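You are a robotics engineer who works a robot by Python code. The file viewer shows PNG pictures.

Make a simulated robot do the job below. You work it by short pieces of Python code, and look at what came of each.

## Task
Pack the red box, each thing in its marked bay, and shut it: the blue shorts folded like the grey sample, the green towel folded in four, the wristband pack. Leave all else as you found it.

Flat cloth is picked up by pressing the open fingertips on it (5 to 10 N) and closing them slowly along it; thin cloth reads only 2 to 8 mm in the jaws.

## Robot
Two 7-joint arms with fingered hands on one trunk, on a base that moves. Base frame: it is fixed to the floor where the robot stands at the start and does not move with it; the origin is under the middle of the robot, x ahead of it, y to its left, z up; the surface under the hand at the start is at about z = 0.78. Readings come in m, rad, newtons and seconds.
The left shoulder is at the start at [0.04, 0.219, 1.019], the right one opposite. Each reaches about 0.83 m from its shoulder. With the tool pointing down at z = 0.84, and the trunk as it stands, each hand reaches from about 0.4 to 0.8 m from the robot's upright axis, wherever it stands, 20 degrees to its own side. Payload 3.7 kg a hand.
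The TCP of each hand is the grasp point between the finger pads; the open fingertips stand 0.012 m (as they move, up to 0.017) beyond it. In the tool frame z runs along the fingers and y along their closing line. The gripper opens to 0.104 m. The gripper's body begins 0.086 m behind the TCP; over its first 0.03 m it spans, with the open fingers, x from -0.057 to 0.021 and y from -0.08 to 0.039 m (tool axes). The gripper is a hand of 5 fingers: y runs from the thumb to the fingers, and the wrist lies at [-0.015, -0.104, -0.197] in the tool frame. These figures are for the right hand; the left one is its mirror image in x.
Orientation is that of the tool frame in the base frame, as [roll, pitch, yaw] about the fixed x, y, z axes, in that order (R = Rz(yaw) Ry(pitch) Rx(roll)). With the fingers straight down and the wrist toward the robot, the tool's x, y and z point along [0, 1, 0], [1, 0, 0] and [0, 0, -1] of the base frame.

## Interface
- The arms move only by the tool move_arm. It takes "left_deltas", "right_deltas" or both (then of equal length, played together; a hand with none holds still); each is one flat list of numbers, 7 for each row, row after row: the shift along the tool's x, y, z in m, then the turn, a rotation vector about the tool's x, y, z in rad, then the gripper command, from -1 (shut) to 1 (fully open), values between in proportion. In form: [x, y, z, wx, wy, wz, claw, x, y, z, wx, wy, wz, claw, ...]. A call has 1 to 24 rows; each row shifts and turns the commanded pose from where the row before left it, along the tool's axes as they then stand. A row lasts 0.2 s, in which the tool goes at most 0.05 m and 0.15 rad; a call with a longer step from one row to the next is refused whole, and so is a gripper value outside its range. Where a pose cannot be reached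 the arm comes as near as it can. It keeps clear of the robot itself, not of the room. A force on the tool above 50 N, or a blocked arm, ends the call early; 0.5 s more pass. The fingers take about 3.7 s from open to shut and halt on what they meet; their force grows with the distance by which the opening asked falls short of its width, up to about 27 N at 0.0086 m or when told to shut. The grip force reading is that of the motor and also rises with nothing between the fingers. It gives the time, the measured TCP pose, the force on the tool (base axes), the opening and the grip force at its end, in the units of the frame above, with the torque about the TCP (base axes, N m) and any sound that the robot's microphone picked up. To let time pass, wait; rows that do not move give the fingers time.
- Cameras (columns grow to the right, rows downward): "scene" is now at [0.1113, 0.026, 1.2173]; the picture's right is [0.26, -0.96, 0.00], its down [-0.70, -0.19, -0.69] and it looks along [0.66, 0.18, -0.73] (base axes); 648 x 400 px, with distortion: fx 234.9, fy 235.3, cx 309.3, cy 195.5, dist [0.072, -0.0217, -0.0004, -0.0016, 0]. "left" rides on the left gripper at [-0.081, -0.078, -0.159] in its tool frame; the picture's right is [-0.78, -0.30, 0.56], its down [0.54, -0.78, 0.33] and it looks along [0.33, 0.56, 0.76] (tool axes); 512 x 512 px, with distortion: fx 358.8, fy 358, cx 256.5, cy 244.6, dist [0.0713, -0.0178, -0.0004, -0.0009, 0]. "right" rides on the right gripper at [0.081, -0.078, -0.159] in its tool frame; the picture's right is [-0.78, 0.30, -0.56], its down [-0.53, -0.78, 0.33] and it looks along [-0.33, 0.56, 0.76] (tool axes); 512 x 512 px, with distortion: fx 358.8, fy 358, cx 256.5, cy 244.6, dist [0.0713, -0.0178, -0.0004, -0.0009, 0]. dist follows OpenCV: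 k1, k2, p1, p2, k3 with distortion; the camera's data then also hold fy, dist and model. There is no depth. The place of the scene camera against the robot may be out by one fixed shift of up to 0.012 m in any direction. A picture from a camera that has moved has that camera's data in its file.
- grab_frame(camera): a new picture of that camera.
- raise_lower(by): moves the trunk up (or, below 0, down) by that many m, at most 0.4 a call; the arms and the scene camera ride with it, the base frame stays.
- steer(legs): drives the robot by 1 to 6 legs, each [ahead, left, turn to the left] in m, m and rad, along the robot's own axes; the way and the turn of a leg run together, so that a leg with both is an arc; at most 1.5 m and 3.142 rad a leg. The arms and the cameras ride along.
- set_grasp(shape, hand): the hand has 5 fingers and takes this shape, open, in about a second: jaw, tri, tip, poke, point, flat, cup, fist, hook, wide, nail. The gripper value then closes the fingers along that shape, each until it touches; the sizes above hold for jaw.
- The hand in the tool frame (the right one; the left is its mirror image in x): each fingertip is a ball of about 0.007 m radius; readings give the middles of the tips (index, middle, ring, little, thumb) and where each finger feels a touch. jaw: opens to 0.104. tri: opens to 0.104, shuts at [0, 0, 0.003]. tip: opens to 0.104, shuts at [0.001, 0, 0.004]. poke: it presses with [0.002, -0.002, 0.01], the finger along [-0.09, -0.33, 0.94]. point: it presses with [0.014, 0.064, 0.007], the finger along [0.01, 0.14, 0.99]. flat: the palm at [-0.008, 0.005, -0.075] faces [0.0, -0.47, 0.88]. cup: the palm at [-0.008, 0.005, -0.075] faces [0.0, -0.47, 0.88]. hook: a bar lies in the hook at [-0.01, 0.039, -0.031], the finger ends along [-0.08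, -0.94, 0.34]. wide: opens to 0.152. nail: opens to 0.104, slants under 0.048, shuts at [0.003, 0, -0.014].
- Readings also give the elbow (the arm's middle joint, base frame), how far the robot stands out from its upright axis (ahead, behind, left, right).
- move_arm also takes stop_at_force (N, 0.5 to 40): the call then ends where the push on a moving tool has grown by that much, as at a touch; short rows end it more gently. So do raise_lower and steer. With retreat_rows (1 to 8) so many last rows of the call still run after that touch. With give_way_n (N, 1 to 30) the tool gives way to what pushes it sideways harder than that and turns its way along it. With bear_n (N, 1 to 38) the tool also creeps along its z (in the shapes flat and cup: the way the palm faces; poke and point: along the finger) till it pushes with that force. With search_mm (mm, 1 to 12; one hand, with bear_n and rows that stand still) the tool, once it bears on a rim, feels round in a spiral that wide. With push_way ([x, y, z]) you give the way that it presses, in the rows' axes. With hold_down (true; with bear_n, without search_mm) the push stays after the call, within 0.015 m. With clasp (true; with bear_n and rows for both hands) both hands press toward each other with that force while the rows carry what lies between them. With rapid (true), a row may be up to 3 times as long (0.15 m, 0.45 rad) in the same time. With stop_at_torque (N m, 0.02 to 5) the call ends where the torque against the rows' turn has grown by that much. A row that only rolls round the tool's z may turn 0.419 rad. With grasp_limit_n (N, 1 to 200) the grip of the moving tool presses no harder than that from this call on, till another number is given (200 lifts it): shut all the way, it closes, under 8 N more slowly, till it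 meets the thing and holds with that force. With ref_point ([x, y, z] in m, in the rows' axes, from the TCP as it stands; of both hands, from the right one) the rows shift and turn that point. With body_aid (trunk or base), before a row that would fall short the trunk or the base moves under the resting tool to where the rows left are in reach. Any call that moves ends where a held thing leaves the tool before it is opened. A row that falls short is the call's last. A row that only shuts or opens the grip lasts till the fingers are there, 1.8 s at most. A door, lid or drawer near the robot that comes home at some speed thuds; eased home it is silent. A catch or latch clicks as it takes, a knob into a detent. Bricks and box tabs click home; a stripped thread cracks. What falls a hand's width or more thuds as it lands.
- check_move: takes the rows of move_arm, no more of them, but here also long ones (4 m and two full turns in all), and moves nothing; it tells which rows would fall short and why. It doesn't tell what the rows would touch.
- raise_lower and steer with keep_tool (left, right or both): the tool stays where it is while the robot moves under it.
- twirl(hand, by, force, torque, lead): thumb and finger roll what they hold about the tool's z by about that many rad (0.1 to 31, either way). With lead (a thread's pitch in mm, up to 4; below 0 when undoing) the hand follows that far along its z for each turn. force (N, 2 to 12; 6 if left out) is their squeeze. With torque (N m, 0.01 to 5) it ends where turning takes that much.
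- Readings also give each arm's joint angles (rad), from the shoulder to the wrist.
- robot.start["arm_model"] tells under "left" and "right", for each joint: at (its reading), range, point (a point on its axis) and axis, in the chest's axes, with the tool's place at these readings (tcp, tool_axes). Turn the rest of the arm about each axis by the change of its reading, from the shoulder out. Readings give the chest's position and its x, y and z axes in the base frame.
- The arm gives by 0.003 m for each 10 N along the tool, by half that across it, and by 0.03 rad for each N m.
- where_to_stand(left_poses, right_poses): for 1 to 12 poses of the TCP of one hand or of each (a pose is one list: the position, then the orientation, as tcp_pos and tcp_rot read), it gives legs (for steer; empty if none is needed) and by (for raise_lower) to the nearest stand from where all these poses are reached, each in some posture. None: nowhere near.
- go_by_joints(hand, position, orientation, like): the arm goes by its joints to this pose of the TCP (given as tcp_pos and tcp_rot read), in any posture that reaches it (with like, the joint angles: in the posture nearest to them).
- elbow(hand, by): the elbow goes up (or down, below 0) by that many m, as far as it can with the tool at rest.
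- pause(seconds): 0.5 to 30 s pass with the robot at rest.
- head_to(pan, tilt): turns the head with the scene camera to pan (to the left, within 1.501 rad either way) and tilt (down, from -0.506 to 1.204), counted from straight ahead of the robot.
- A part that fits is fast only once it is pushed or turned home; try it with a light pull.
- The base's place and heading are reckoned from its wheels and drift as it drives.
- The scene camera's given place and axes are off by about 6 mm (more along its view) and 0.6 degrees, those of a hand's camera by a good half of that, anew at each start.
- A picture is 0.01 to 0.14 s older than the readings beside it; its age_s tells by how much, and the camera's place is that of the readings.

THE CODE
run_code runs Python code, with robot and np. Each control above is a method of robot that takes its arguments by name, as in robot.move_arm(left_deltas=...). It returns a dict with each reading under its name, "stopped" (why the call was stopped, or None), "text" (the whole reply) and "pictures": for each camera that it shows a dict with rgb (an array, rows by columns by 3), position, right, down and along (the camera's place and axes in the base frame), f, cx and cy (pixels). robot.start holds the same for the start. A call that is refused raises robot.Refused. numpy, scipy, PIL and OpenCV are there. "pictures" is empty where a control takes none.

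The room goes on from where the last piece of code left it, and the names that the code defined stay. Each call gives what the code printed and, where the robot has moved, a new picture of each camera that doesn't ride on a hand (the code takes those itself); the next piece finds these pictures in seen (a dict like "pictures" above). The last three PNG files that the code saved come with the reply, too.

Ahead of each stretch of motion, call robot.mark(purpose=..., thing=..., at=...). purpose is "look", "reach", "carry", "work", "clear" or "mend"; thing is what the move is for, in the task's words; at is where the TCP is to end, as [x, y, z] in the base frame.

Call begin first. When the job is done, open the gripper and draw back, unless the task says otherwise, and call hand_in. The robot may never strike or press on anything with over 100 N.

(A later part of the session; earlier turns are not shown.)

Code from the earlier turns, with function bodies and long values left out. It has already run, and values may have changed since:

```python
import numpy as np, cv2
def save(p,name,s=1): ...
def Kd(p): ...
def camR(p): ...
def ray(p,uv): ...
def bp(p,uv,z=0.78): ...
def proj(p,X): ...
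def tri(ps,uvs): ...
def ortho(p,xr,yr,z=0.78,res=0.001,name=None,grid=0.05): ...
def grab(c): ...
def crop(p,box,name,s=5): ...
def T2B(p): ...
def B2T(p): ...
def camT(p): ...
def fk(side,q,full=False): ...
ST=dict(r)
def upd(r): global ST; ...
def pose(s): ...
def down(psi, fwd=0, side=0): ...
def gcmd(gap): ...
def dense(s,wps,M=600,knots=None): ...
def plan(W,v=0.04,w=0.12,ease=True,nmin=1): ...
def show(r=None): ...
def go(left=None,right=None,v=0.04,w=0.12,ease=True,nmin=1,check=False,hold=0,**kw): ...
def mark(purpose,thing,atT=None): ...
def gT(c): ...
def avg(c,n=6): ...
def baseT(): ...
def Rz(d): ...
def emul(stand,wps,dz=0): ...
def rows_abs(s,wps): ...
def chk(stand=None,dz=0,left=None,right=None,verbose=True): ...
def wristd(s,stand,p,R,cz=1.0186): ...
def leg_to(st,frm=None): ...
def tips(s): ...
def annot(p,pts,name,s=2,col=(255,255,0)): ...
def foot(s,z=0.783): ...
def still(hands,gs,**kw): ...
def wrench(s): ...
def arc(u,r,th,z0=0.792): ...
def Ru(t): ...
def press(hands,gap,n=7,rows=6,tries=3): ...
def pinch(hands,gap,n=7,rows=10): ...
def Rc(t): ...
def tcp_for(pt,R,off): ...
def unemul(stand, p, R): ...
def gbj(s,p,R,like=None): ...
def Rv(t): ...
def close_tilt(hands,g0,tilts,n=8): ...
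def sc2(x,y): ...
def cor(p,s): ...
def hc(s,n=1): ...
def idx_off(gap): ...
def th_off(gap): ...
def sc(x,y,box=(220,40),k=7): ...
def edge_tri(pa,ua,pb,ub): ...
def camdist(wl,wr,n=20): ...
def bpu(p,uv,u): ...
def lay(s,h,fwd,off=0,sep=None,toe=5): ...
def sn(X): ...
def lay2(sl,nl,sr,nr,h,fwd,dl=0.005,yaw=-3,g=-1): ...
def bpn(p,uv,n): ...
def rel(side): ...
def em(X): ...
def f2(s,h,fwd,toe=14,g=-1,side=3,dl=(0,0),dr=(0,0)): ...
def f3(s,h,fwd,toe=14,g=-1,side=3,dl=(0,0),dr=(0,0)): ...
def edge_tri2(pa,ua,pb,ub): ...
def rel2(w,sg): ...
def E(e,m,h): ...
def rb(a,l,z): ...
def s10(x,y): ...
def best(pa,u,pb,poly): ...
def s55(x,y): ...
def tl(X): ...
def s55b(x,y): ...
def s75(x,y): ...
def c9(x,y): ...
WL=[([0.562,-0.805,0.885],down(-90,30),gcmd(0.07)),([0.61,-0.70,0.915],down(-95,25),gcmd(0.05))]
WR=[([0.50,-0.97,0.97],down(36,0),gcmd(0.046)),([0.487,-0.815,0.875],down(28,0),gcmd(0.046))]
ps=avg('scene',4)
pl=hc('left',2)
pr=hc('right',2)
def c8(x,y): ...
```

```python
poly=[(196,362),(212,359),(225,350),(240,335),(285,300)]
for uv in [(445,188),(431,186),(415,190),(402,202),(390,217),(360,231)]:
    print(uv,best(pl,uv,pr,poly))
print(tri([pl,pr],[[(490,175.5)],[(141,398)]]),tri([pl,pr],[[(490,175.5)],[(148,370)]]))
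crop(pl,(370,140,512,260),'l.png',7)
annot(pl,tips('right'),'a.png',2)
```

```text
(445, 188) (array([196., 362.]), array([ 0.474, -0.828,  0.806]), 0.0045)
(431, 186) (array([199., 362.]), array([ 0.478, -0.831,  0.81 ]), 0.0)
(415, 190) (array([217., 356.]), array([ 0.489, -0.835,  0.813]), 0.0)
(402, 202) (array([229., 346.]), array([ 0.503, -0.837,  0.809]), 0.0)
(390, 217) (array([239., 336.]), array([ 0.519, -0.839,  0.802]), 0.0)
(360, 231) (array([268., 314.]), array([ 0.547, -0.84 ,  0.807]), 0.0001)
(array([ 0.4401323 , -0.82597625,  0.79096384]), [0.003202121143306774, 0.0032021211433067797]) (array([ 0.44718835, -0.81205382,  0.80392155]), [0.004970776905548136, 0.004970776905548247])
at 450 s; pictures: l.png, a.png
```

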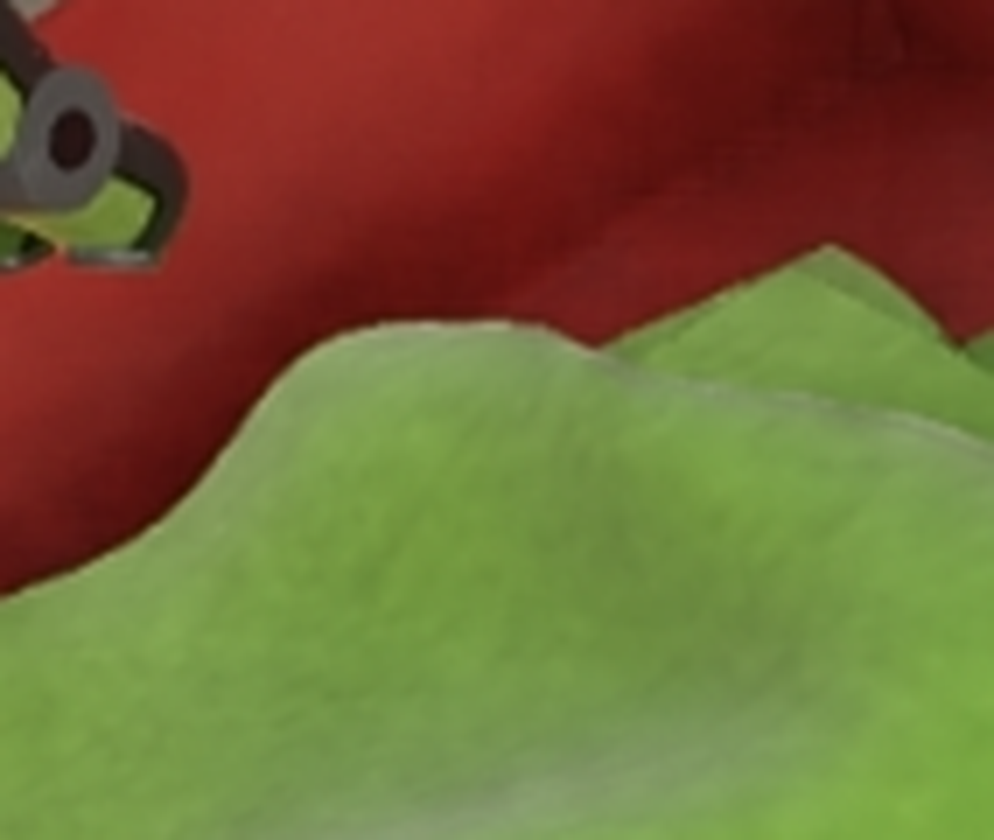

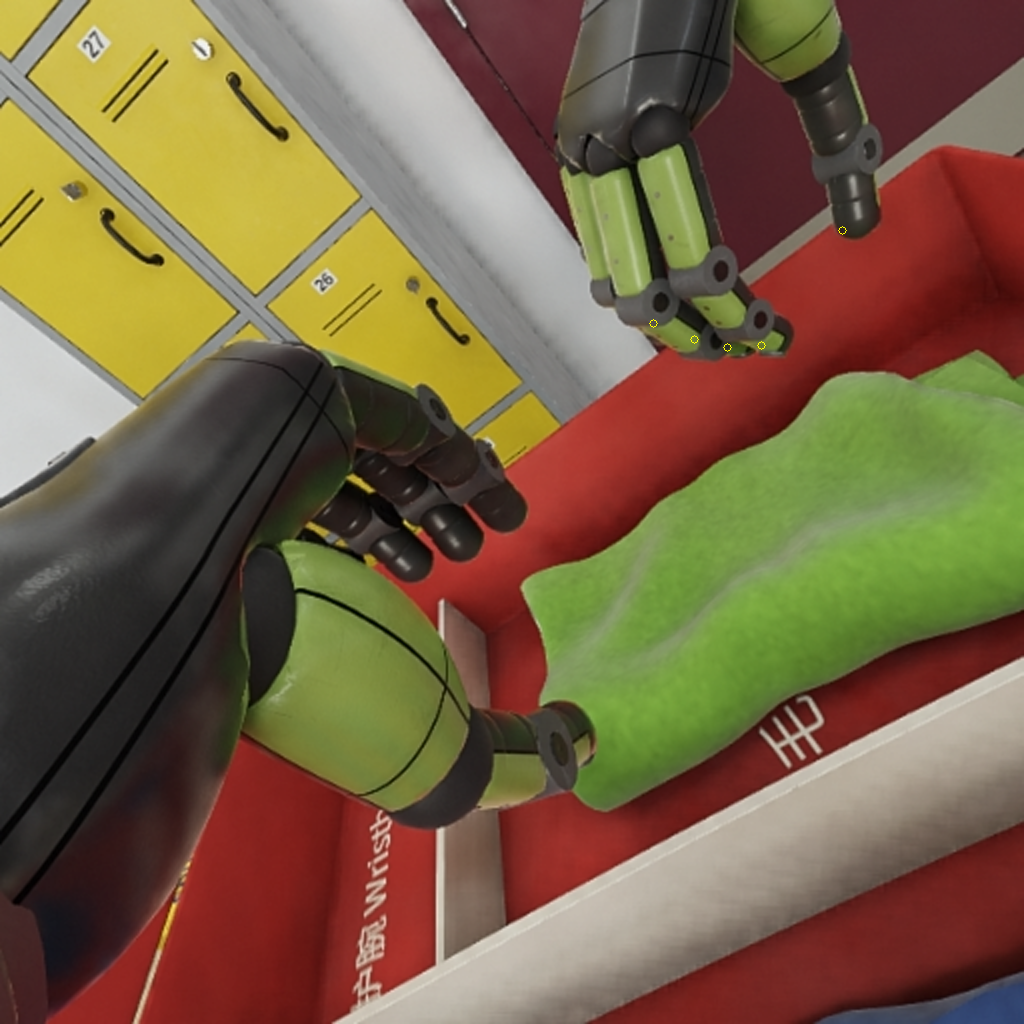

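```python
R=down(20,0); p=[0.492,-0.811,0.810]
mark('mend','green towel',p)
r=go(right=[([0.492,-0.811,0.84],down(22,0),gcmd(0.040)),(p,R,gcmd(0.040))],v=0.012,w=0.06,stop_at_force=3); show()
print(tips('right').round(3))
pl=hc('left',2); pr=hc('right',2)
crop(pl,(320,80,512,260),'l.png',5); crop(pr,(100,180,380,440),'r.png',4)
```

```text
left T [ 0.611  -0.6995  0.9096] psi -94.8 z [-0.04 -0.42 -0.9 ] F [-0.9  0.  -0.3] gap 0.05 gf 0.1 q [ 1.29  0.25 -1.21  1.12  2.13 -1.11 -1.13] el [ 0.41 -0.35  1.01]
right T [ 0.4923 -0.8108  0.8103] psi 20.2 z [ 0.  0. -1.] F [0.3 0.1 1.4] gap 0.0412 gf 0.0 q [ 0.85  1.12 -1.14  2.41  0.66 -1.27  1.02] el [ 0.3  -1.14  1.  ]
base T [ 0.091 -0.662] h 6.0 chest z 1.0926 t 453.5 stopped None
[[ 0.516 -0.796  0.807]
 [ 0.521 -0.812  0.806]
 [ 0.527 -0.827  0.81 ]
 [ 0.535 -0.84   0.822]
 [ 0.466 -0.82   0.808]]
at 453 s; pictures: scene, l.png, r.png
```

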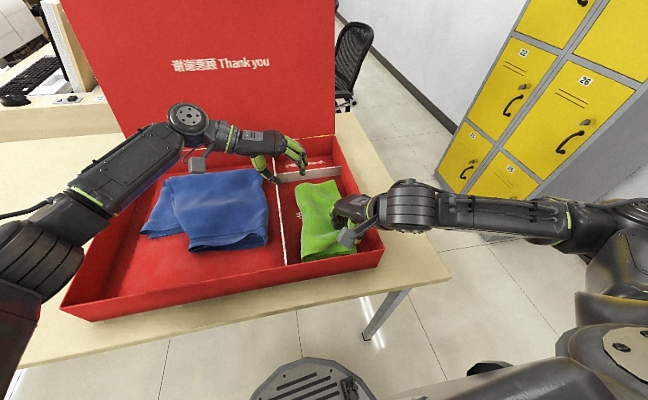

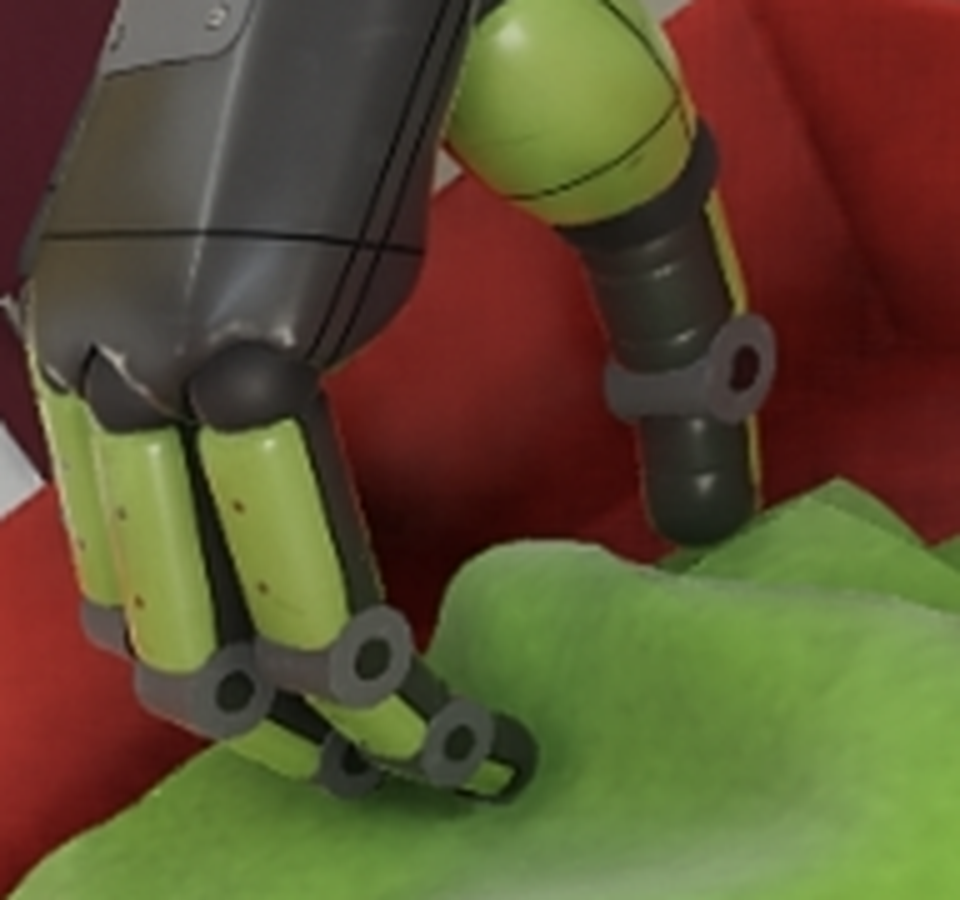

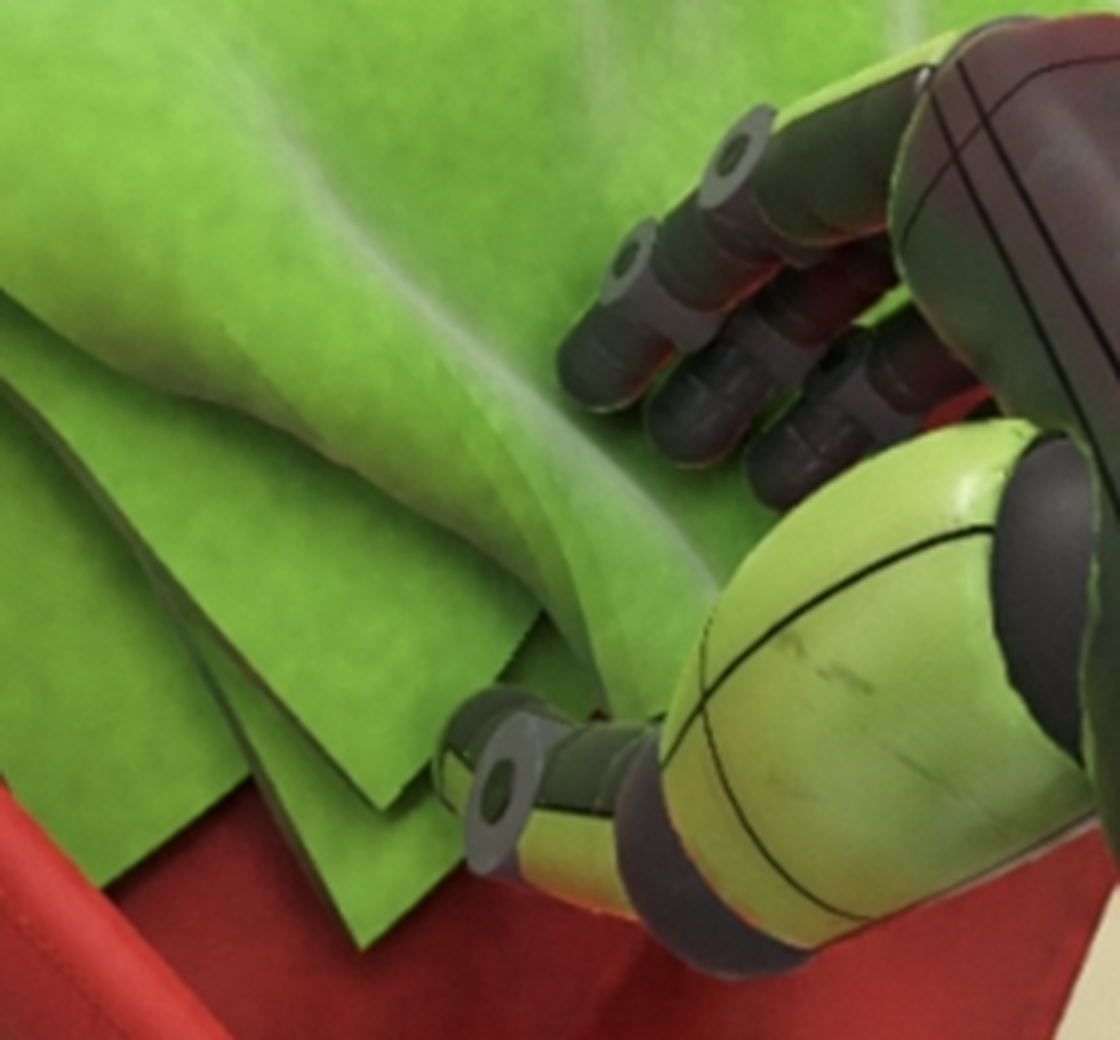

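```python
R=down(18,6)
W=[([0.494,-0.810,0.8085],R,gcmd(0.030)),([0.498,-0.809,0.8095],R,gcmd(0.012)),([0.499,-0.8085,0.811],R,-1)]
r=go(right=W,v=0.0018,w=0.04,ease=False,nmin=8,hold=2); show()
print(tips('right').round(3))
pl=hc('left',2); pr=hc('right',2)
crop(pl,(320,80,512,260),'l.png',5); crop(pr,(100,180,380,440),'r.png',4)
```

```text
left T [ 0.611  -0.6996  0.9096] psi -94.8 z [-0.04 -0.42 -0.9 ] F [-0.9  0.1 -0.2] gap 0.05 gf 0.1 q [ 1.29  0.25 -1.21  1.12  2.13 -1.11 -1.13] el [ 0.41 -0.35  1.01]
right T [ 0.4985 -0.8091  0.8107] psi 18.2 z [ 0.1   0.03 -0.99] F [-0.   0.4  0.6] gap 0.0122 gf 27.5 q [ 0.78  1.13 -1.14  2.44  0.48 -1.24  1.11] el [ 0.3  -1.14  0.99]
base T [ 0.091 -0.662] h 6.0 chest z 1.0926 t 461.0 stopped None
[[ 0.511 -0.798  0.808]
 [ 0.514 -0.815  0.809]
 [ 0.516 -0.832  0.811]
 [ 0.521 -0.846  0.824]
 [ 0.495 -0.808  0.812]]
at 461 s; pictures: scene, l.png, r.png
```

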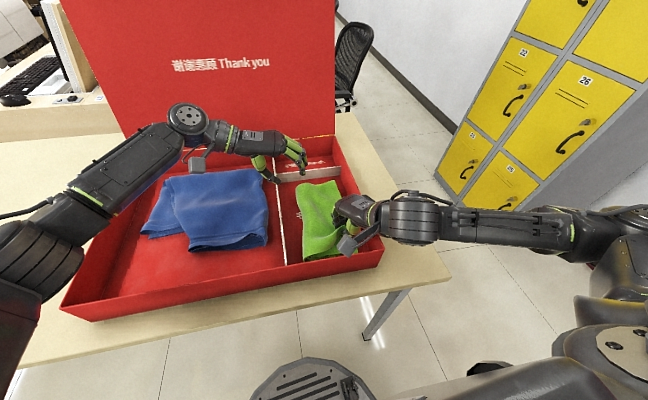

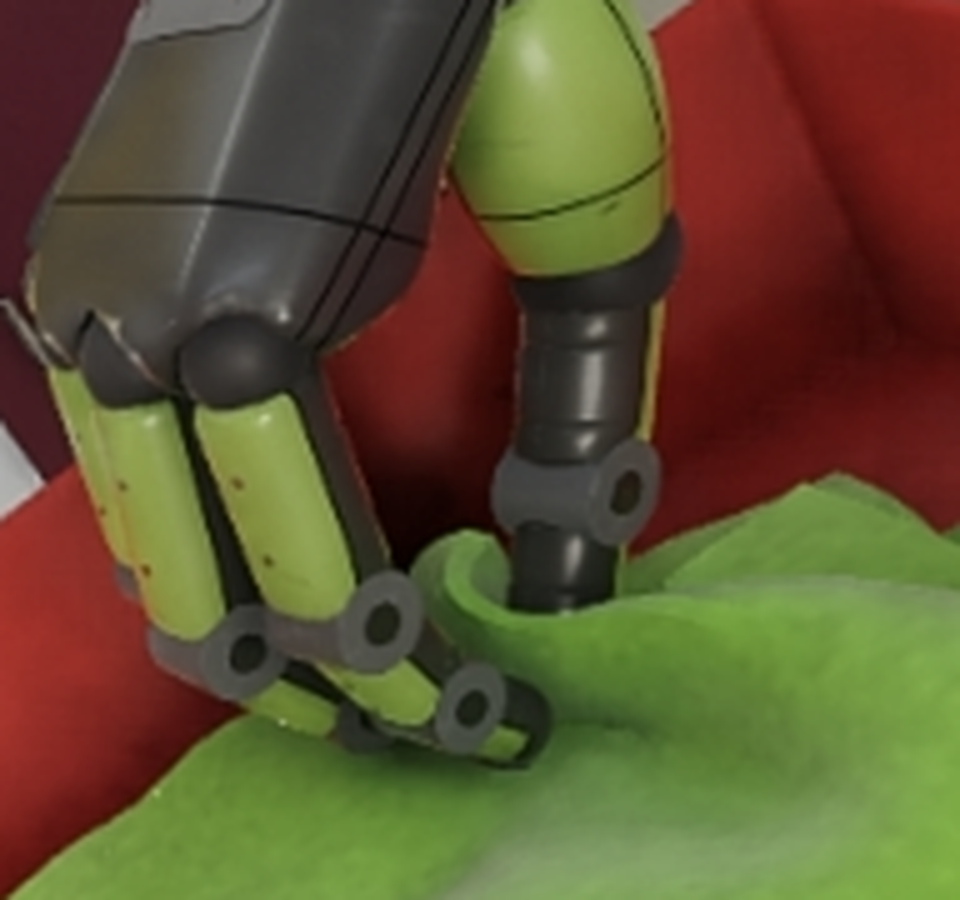

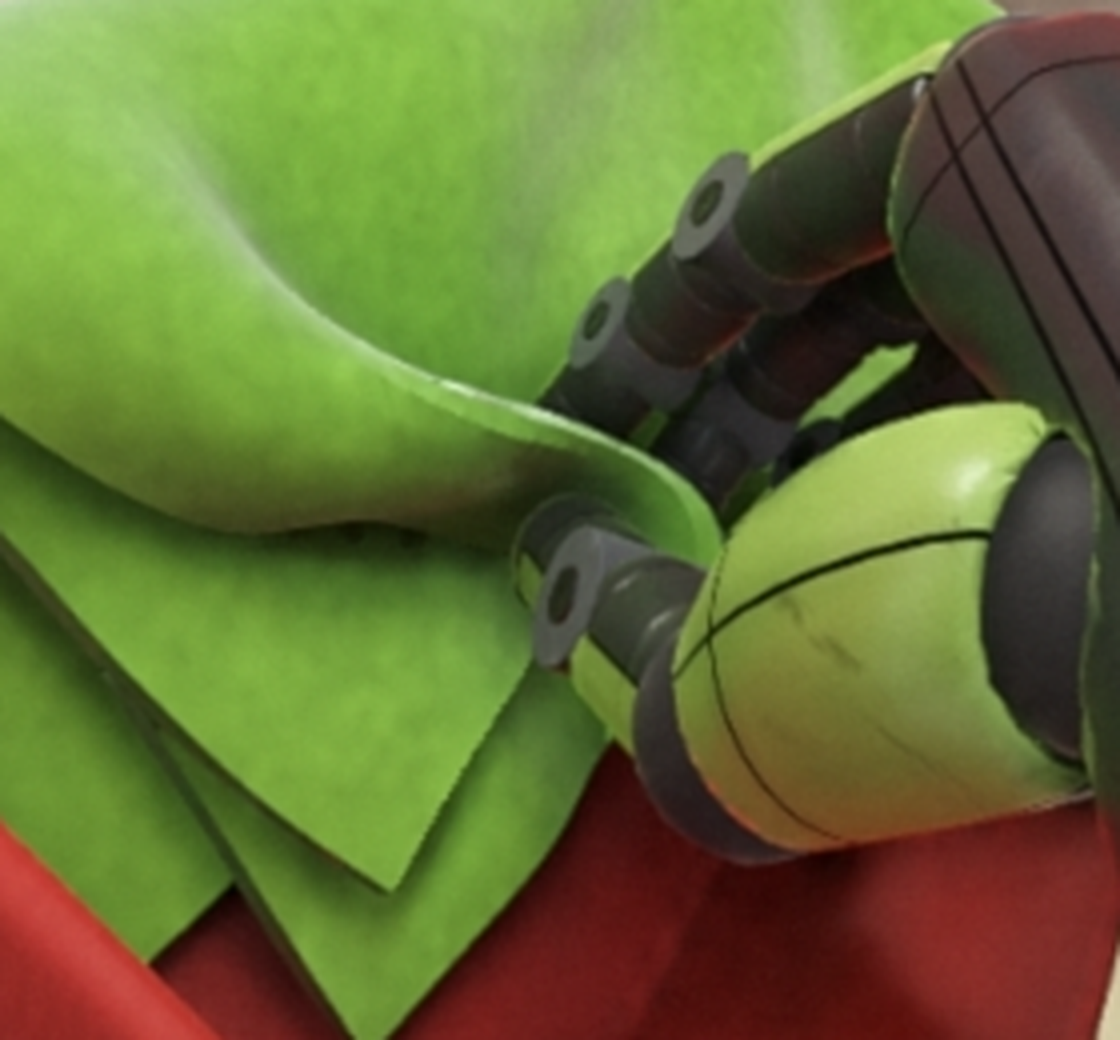

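```python
W=[([0.500,-0.808,0.826],down(18,-5),-1),([0.500,-0.806,0.840],down(18,-28),-1)]
mark('mend','green towel',W[-1][0])
r=go(right=W,v=0.008,w=0.08); show()
print(tips('right').round(3))
pl=hc('left',2); pr=hc('right',2); ps=avg('scene',3)
crop(pl,(290,40,512,280),'l.png',4); crop(pr,(60,140,400,460),'r.png',3); crop(ps,(270,160,400,280),'s.png',7)
```

```text
left T [ 0.6102 -0.6996  0.9101] psi -94.8 z [-0.04 -0.42 -0.9 ] F [-0.9  0.1 -0.2] gap 0.05 gf 0.1 q [ 1.29  0.25 -1.21  1.13  2.13 -1.11 -1.12] el [ 0.4  -0.35  1.01]
right T [ 0.5004 -0.8057  0.84  ] psi 17.6 z [-0.45 -0.15 -0.88] F [ 0.3  0.3 -0.3] gap 0.0042 gf 26.8 q [ 1.12  0.84 -1.11  2.04  1.23 -1.7   0.87] el [ 0.38 -1.08  1.  ]
base T [ 0.091 -0.662] h 6.0 chest z 1.0935 t 463.5 stopped None
[[ 0.507 -0.797  0.831]
 [ 0.512 -0.815  0.831]
 [ 0.513 -0.83   0.838]
 [ 0.524 -0.843  0.847]
 [ 0.5   -0.808  0.841]]
at 464 s; pictures: scene, l.png, r.png, s.png
```

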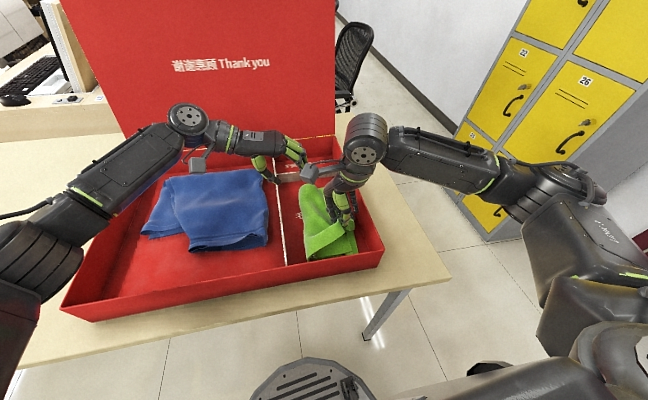

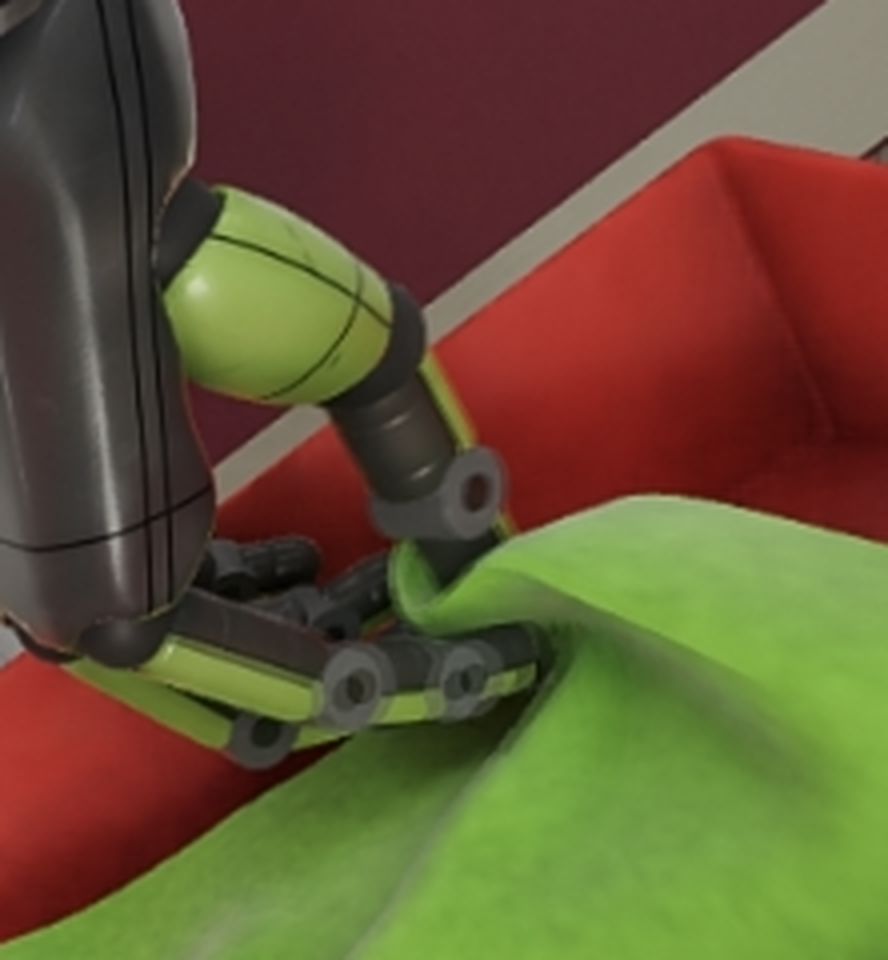

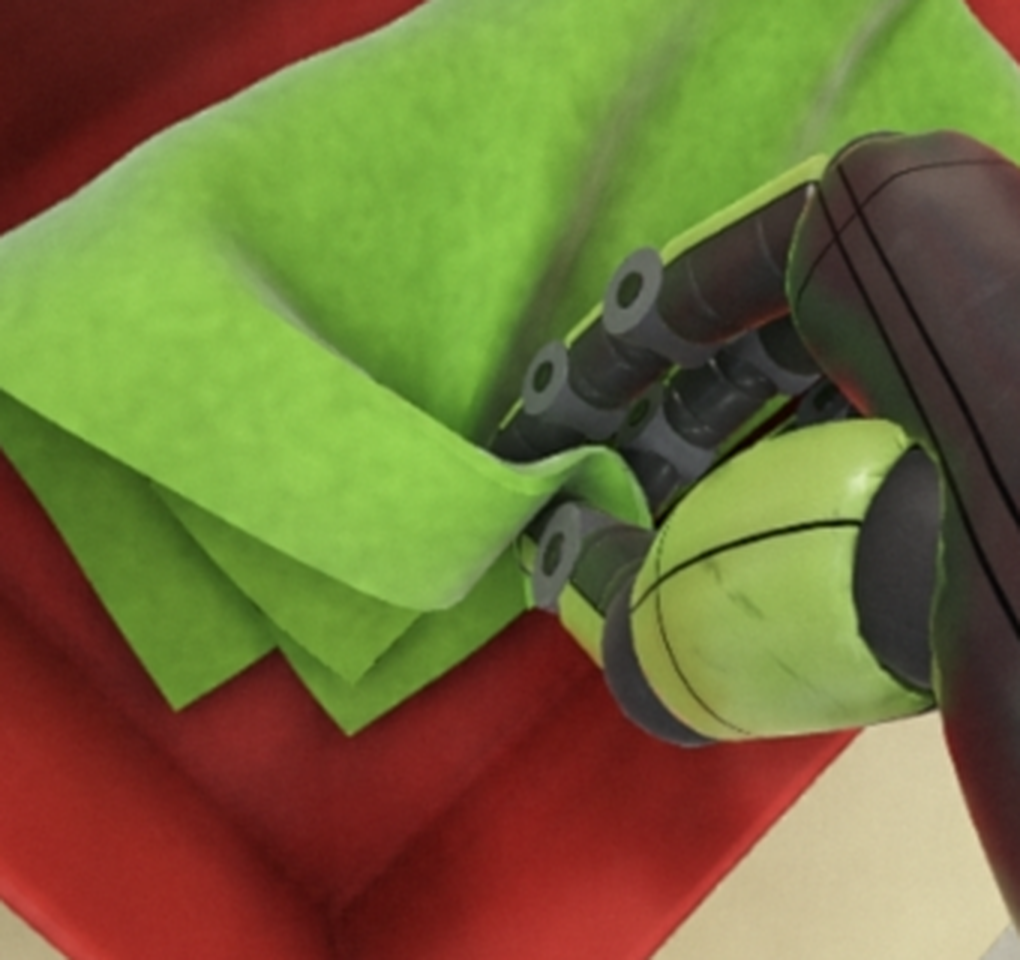

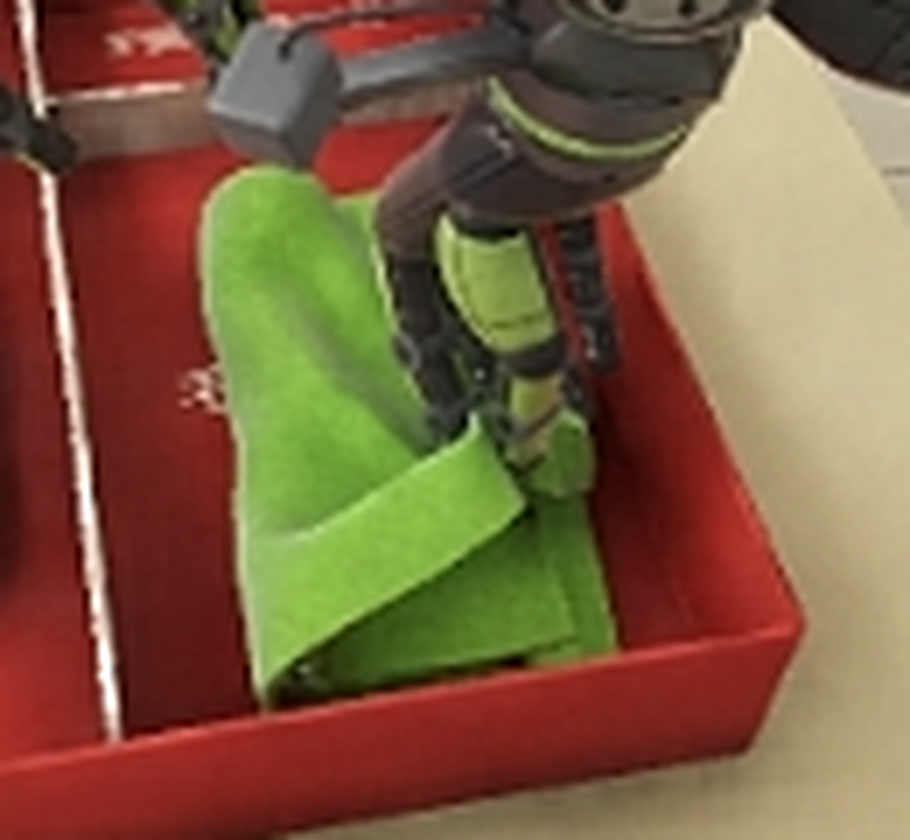

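```python
R=down(17,-28)
def fp(u,v,z,g): return tcp_for([u,v,z],R,idx_off(g))
W1=[(fp(0.499,-0.799,0.813,0.004),R,-1)]
mark('mend','green towel',W1[-1][0])
r=go(right=W1,v=0.008)
W2=[(fp(0.498,-0.799,0.812,0.012),R,gcmd(0.013)),(fp(0.495,-0.799,0.811,0.024),R,gcmd(0.025))]
r=go(right=W2,v=0.003,ease=False,nmin=5,hold=1); show(); print(tips('right').round(3))
pl=hc('left',2); pr=hc('right',2); ps=avg('scene',3)
crop(pl,(290,40,512,280),'l.png',4); crop(pr,(60,140,400,460),'r.png',3); crop(ps,(270,160,400,280),'s.png',7)
```

```text
left T [ 0.6104 -0.6996  0.9101] psi -94.8 z [-0.04 -0.42 -0.9 ] F [-0.8 -0.  -0.2] gap 0.05 gf 0.1 q [ 1.29  0.25 -1.21  1.13  2.13 -1.11 -1.12] el [ 0.4  -0.35  1.01]
right T [ 0.4826 -0.8093  0.8221] psi 16.6 z [-0.45 -0.14 -0.88] F [0.4 0.3 0. ] gap 0.0252 gf 0.1 q [ 1.06  0.88 -1.12  2.1   1.19 -1.67  0.92] el [ 0.37 -1.09  1.  ]
base T [ 0.091 -0.662] h 6.0 chest z 1.0935 t 466.5 stopped None
[[ 0.496 -0.799  0.809]
 [ 0.5   -0.816  0.81 ]
 [ 0.508 -0.83   0.813]
 [ 0.518 -0.842  0.823]
 [ 0.463 -0.815  0.829]]
at 467 s; pictures: scene, l.png, r.png, s.png
```

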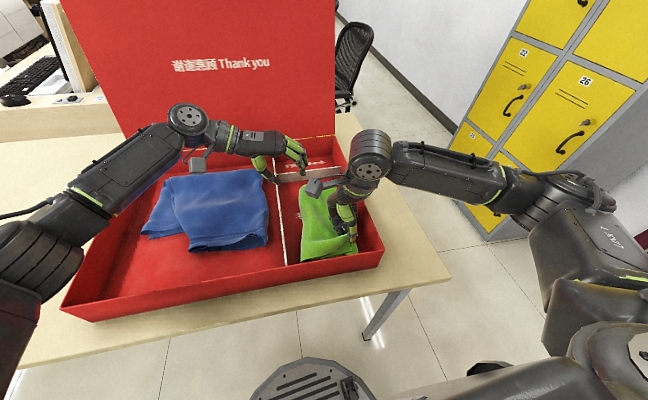

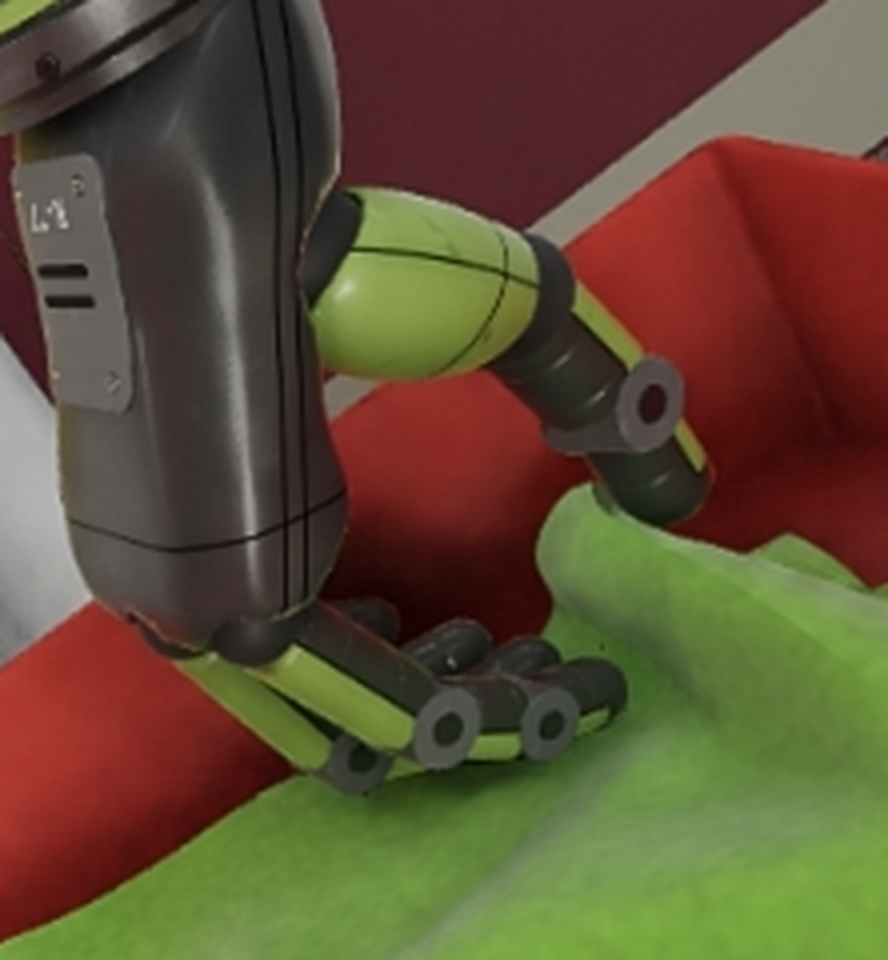

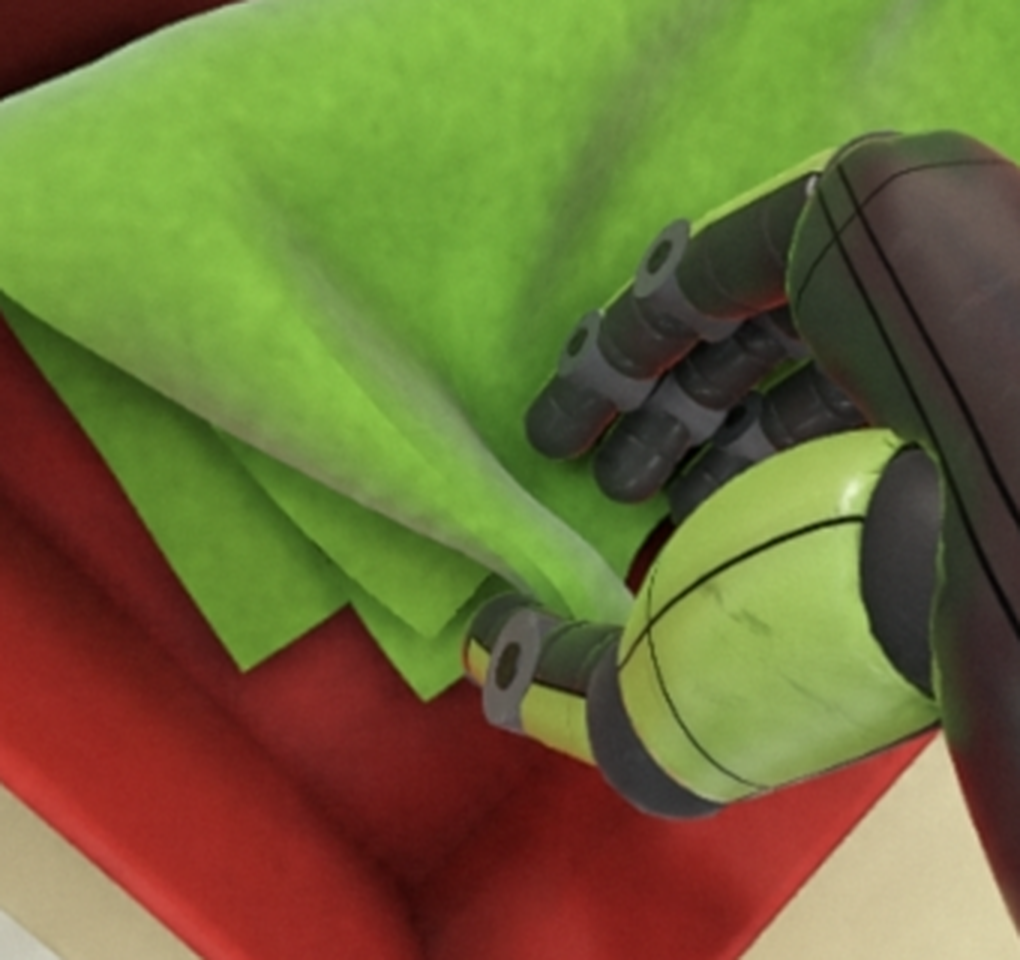

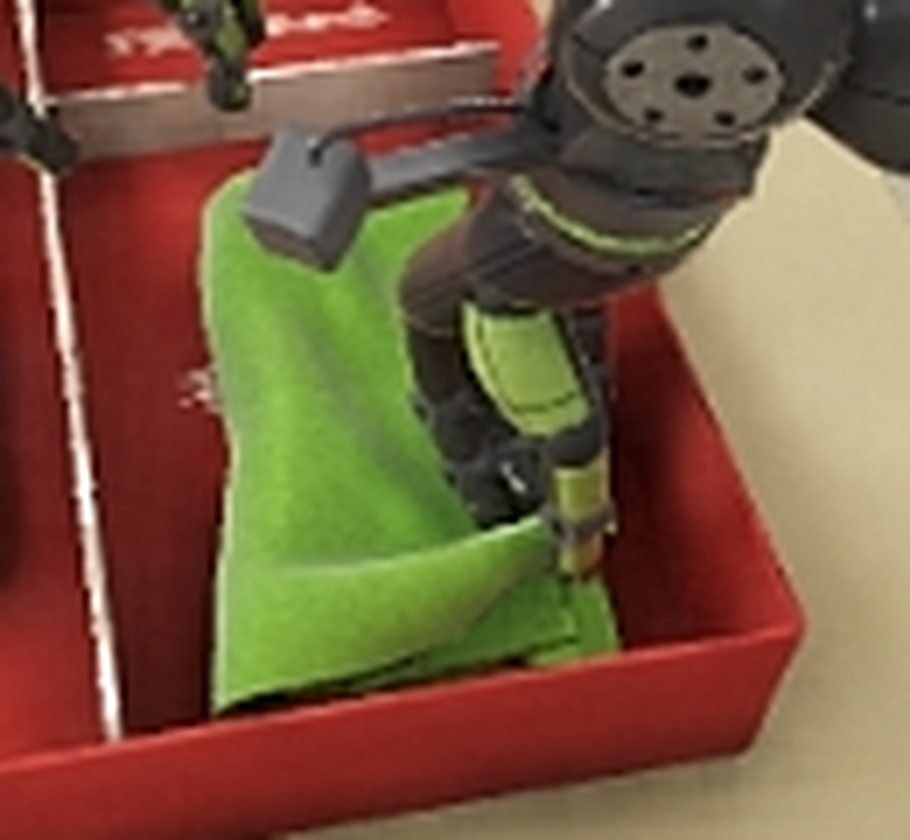

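```python
ps=avg('scene',12); pr=hc('right',4)
crop(ps,(296,222,368,268),'s.png',14)
ortho(pr,(0.40,0.56),(-0.87,-0.69),z=0.80,res=0.0002,name='o.png',grid=0.02)
ortho(ps,(0.40,0.56),(-0.87,-0.69),z=0.80,res=0.0002,name='o2.png',grid=0.02)
print(pr['position'],ps['position'])
```

```text
[ 0.46791109 -0.72977375  0.99964928] [ 0.20430319 -0.67494754  1.2889    ]
at 467 s; pictures: s.png, o.png, o2.png
```

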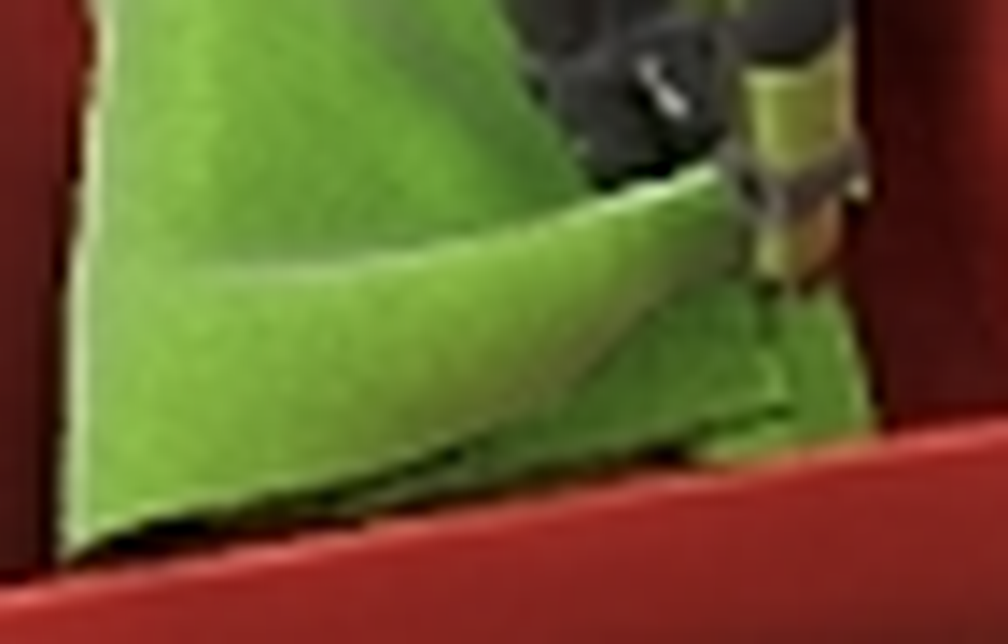

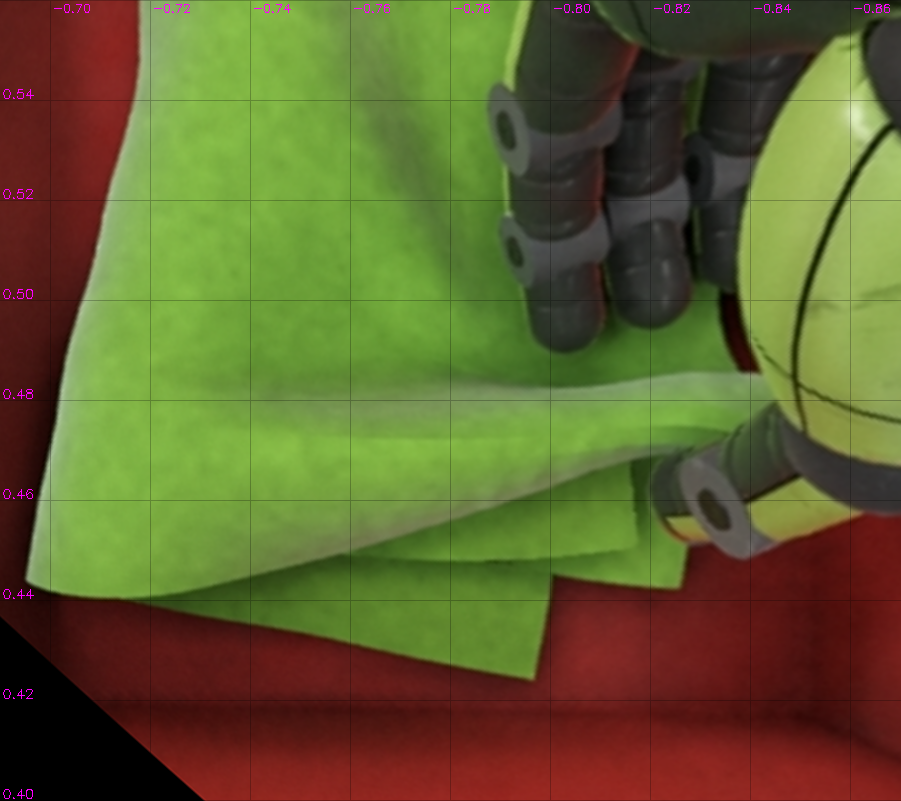

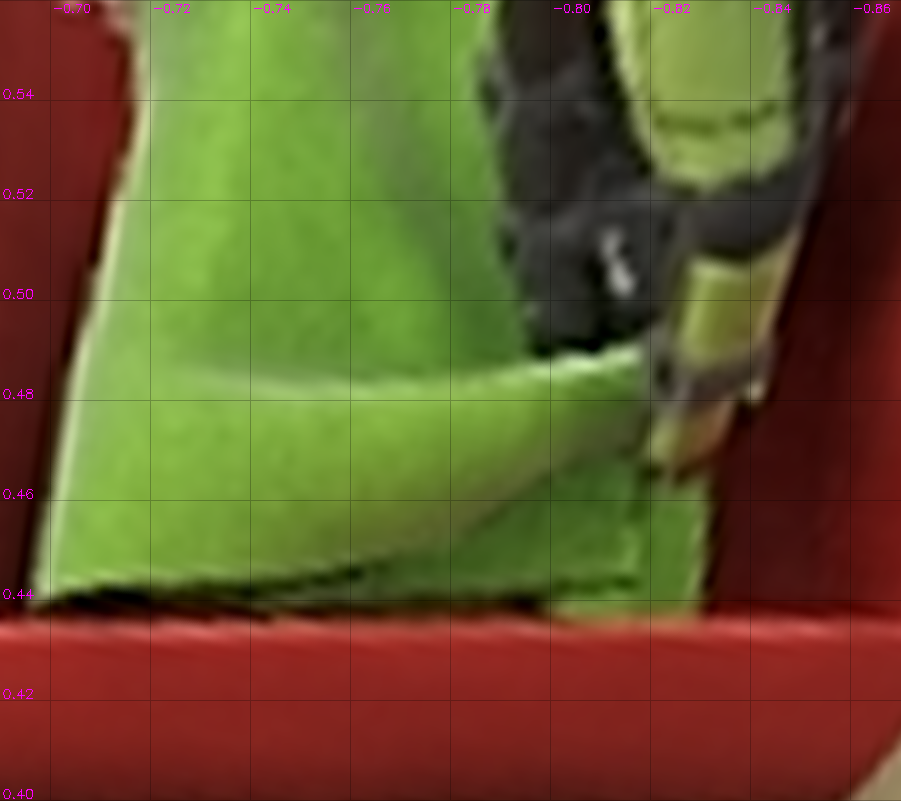

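```python
pl=hc('left',3)
t=tips('right'); print(proj(pl,t).round(1))
print('seen thumb',290+668/4,40+485/4,'index',290+592/4,40+692/4)
off=np.array([290+668/4,40+485/4])-proj(pl,t)[4]; print(off)
for uv in [(590,487),(620,515),(680,543),(760,563),(860,590)]:
    q=np.array([290+uv[0]/4,40+uv[1]/4])-off; d=ray(pl,[q])[0]; o=np.array(pl['position'])
    print([ (o+d*(u-o[0])/d[0]).round(3).tolist() for u in (0.470,0.474,0.478)])
poly=[(60+x/3,140+y/3) for x,y in [(280,300),(400,425),(500,520),(560,575),(600,610)]]
for uv in [(590,487),(620,515),(680,543),(760,563)]:
    q=np.array([290+uv[0]/4,40+uv[1]/4])-off; print(best(pl,q,pr,poly))
```

```text
[[431.  217. ]
 [415.9 210.8]
 [399.2 206.6]
 [377.7 200. ]
 [448.4 166.3]]
seen thumb 457.0 161.25 index 438.0 213.0
[ 8.59516719 -5.01178413]
[[0.47, -0.836, 0.825], [0.474, -0.82, 0.836], [0.478, -0.804, 0.846]]
[[0.47, -0.827, 0.821], [0.474, -0.812, 0.832], [0.478, -0.796, 0.843]]
[[0.47, -0.802, 0.825], [0.474, -0.788, 0.836], [0.478, -0.774, 0.847]]
[[0.47, -0.77, 0.837], [0.474, -0.758, 0.847], [0.478, -0.746, 0.857]]
[[0.47, -0.74, 0.847], [0.474, -0.73, 0.856], [0.478, -0.719, 0.866]]
(array([255., 339.]), array([ 0.476, -0.813,  0.841]), 0.0)
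(array([243., 328.]), array([ 0.475, -0.807,  0.835]), 0.0)
(array([218., 305.]), array([ 0.474, -0.789,  0.835]), 0.0)
(array([183., 271.]), array([ 0.472, -0.764,  0.842]), 0.0)
at 467 s; pictures: none, as the robot has not moved
```

```python
R=down(14,-28)
W=[([0.4805,-0.811,0.8195],R,-1)]
mark('mend','green towel',[0.478,-0.811,0.83])
r=go(right=W,v=0.004,ease=False,nmin=5,hold=2); show(); print(tips('right').round(3))
if ST['right_finger_gap']>0.0015 or True:
    pl=hc('left',2); pr=hc('right',2); ps=avg('scene',3)
    crop(pl,(290,40,512,280),'l.png',4); crop(pr,(60,140,400,460),'r.png',3); crop(ps,(270,160,400,280),'s.png',7)
```

```text
left T [ 0.6104 -0.6996  0.9101] psi -94.8 z [-0.04 -0.42 -0.9 ] F [-0.8 -0.  -0.1] gap 0.05 gf 0.0 q [ 1.29  0.25 -1.21  1.13  2.13 -1.11 -1.12] el [ 0.4  -0.35  1.01]
right T [ 0.4809 -0.8116  0.8195] psi 14.1 z [-0.46 -0.11 -0.88] F [0.1 0.7 0.3] gap 0.0084 gf 26.5 q [ 1.05  0.9  -1.12  2.12  1.18 -1.66  0.96] el [ 0.37 -1.09  1.  ]
base T [ 0.091 -0.662] h 6.0 chest z 1.0935 t 468.4 stopped None
[[ 0.488 -0.804  0.81 ]
 [ 0.493 -0.819  0.81 ]
 [ 0.495 -0.836  0.815]
 [ 0.505 -0.849  0.825]
 [ 0.477 -0.812  0.822]]
at 468 s; pictures: scene, l.png, r.png, s.png
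```

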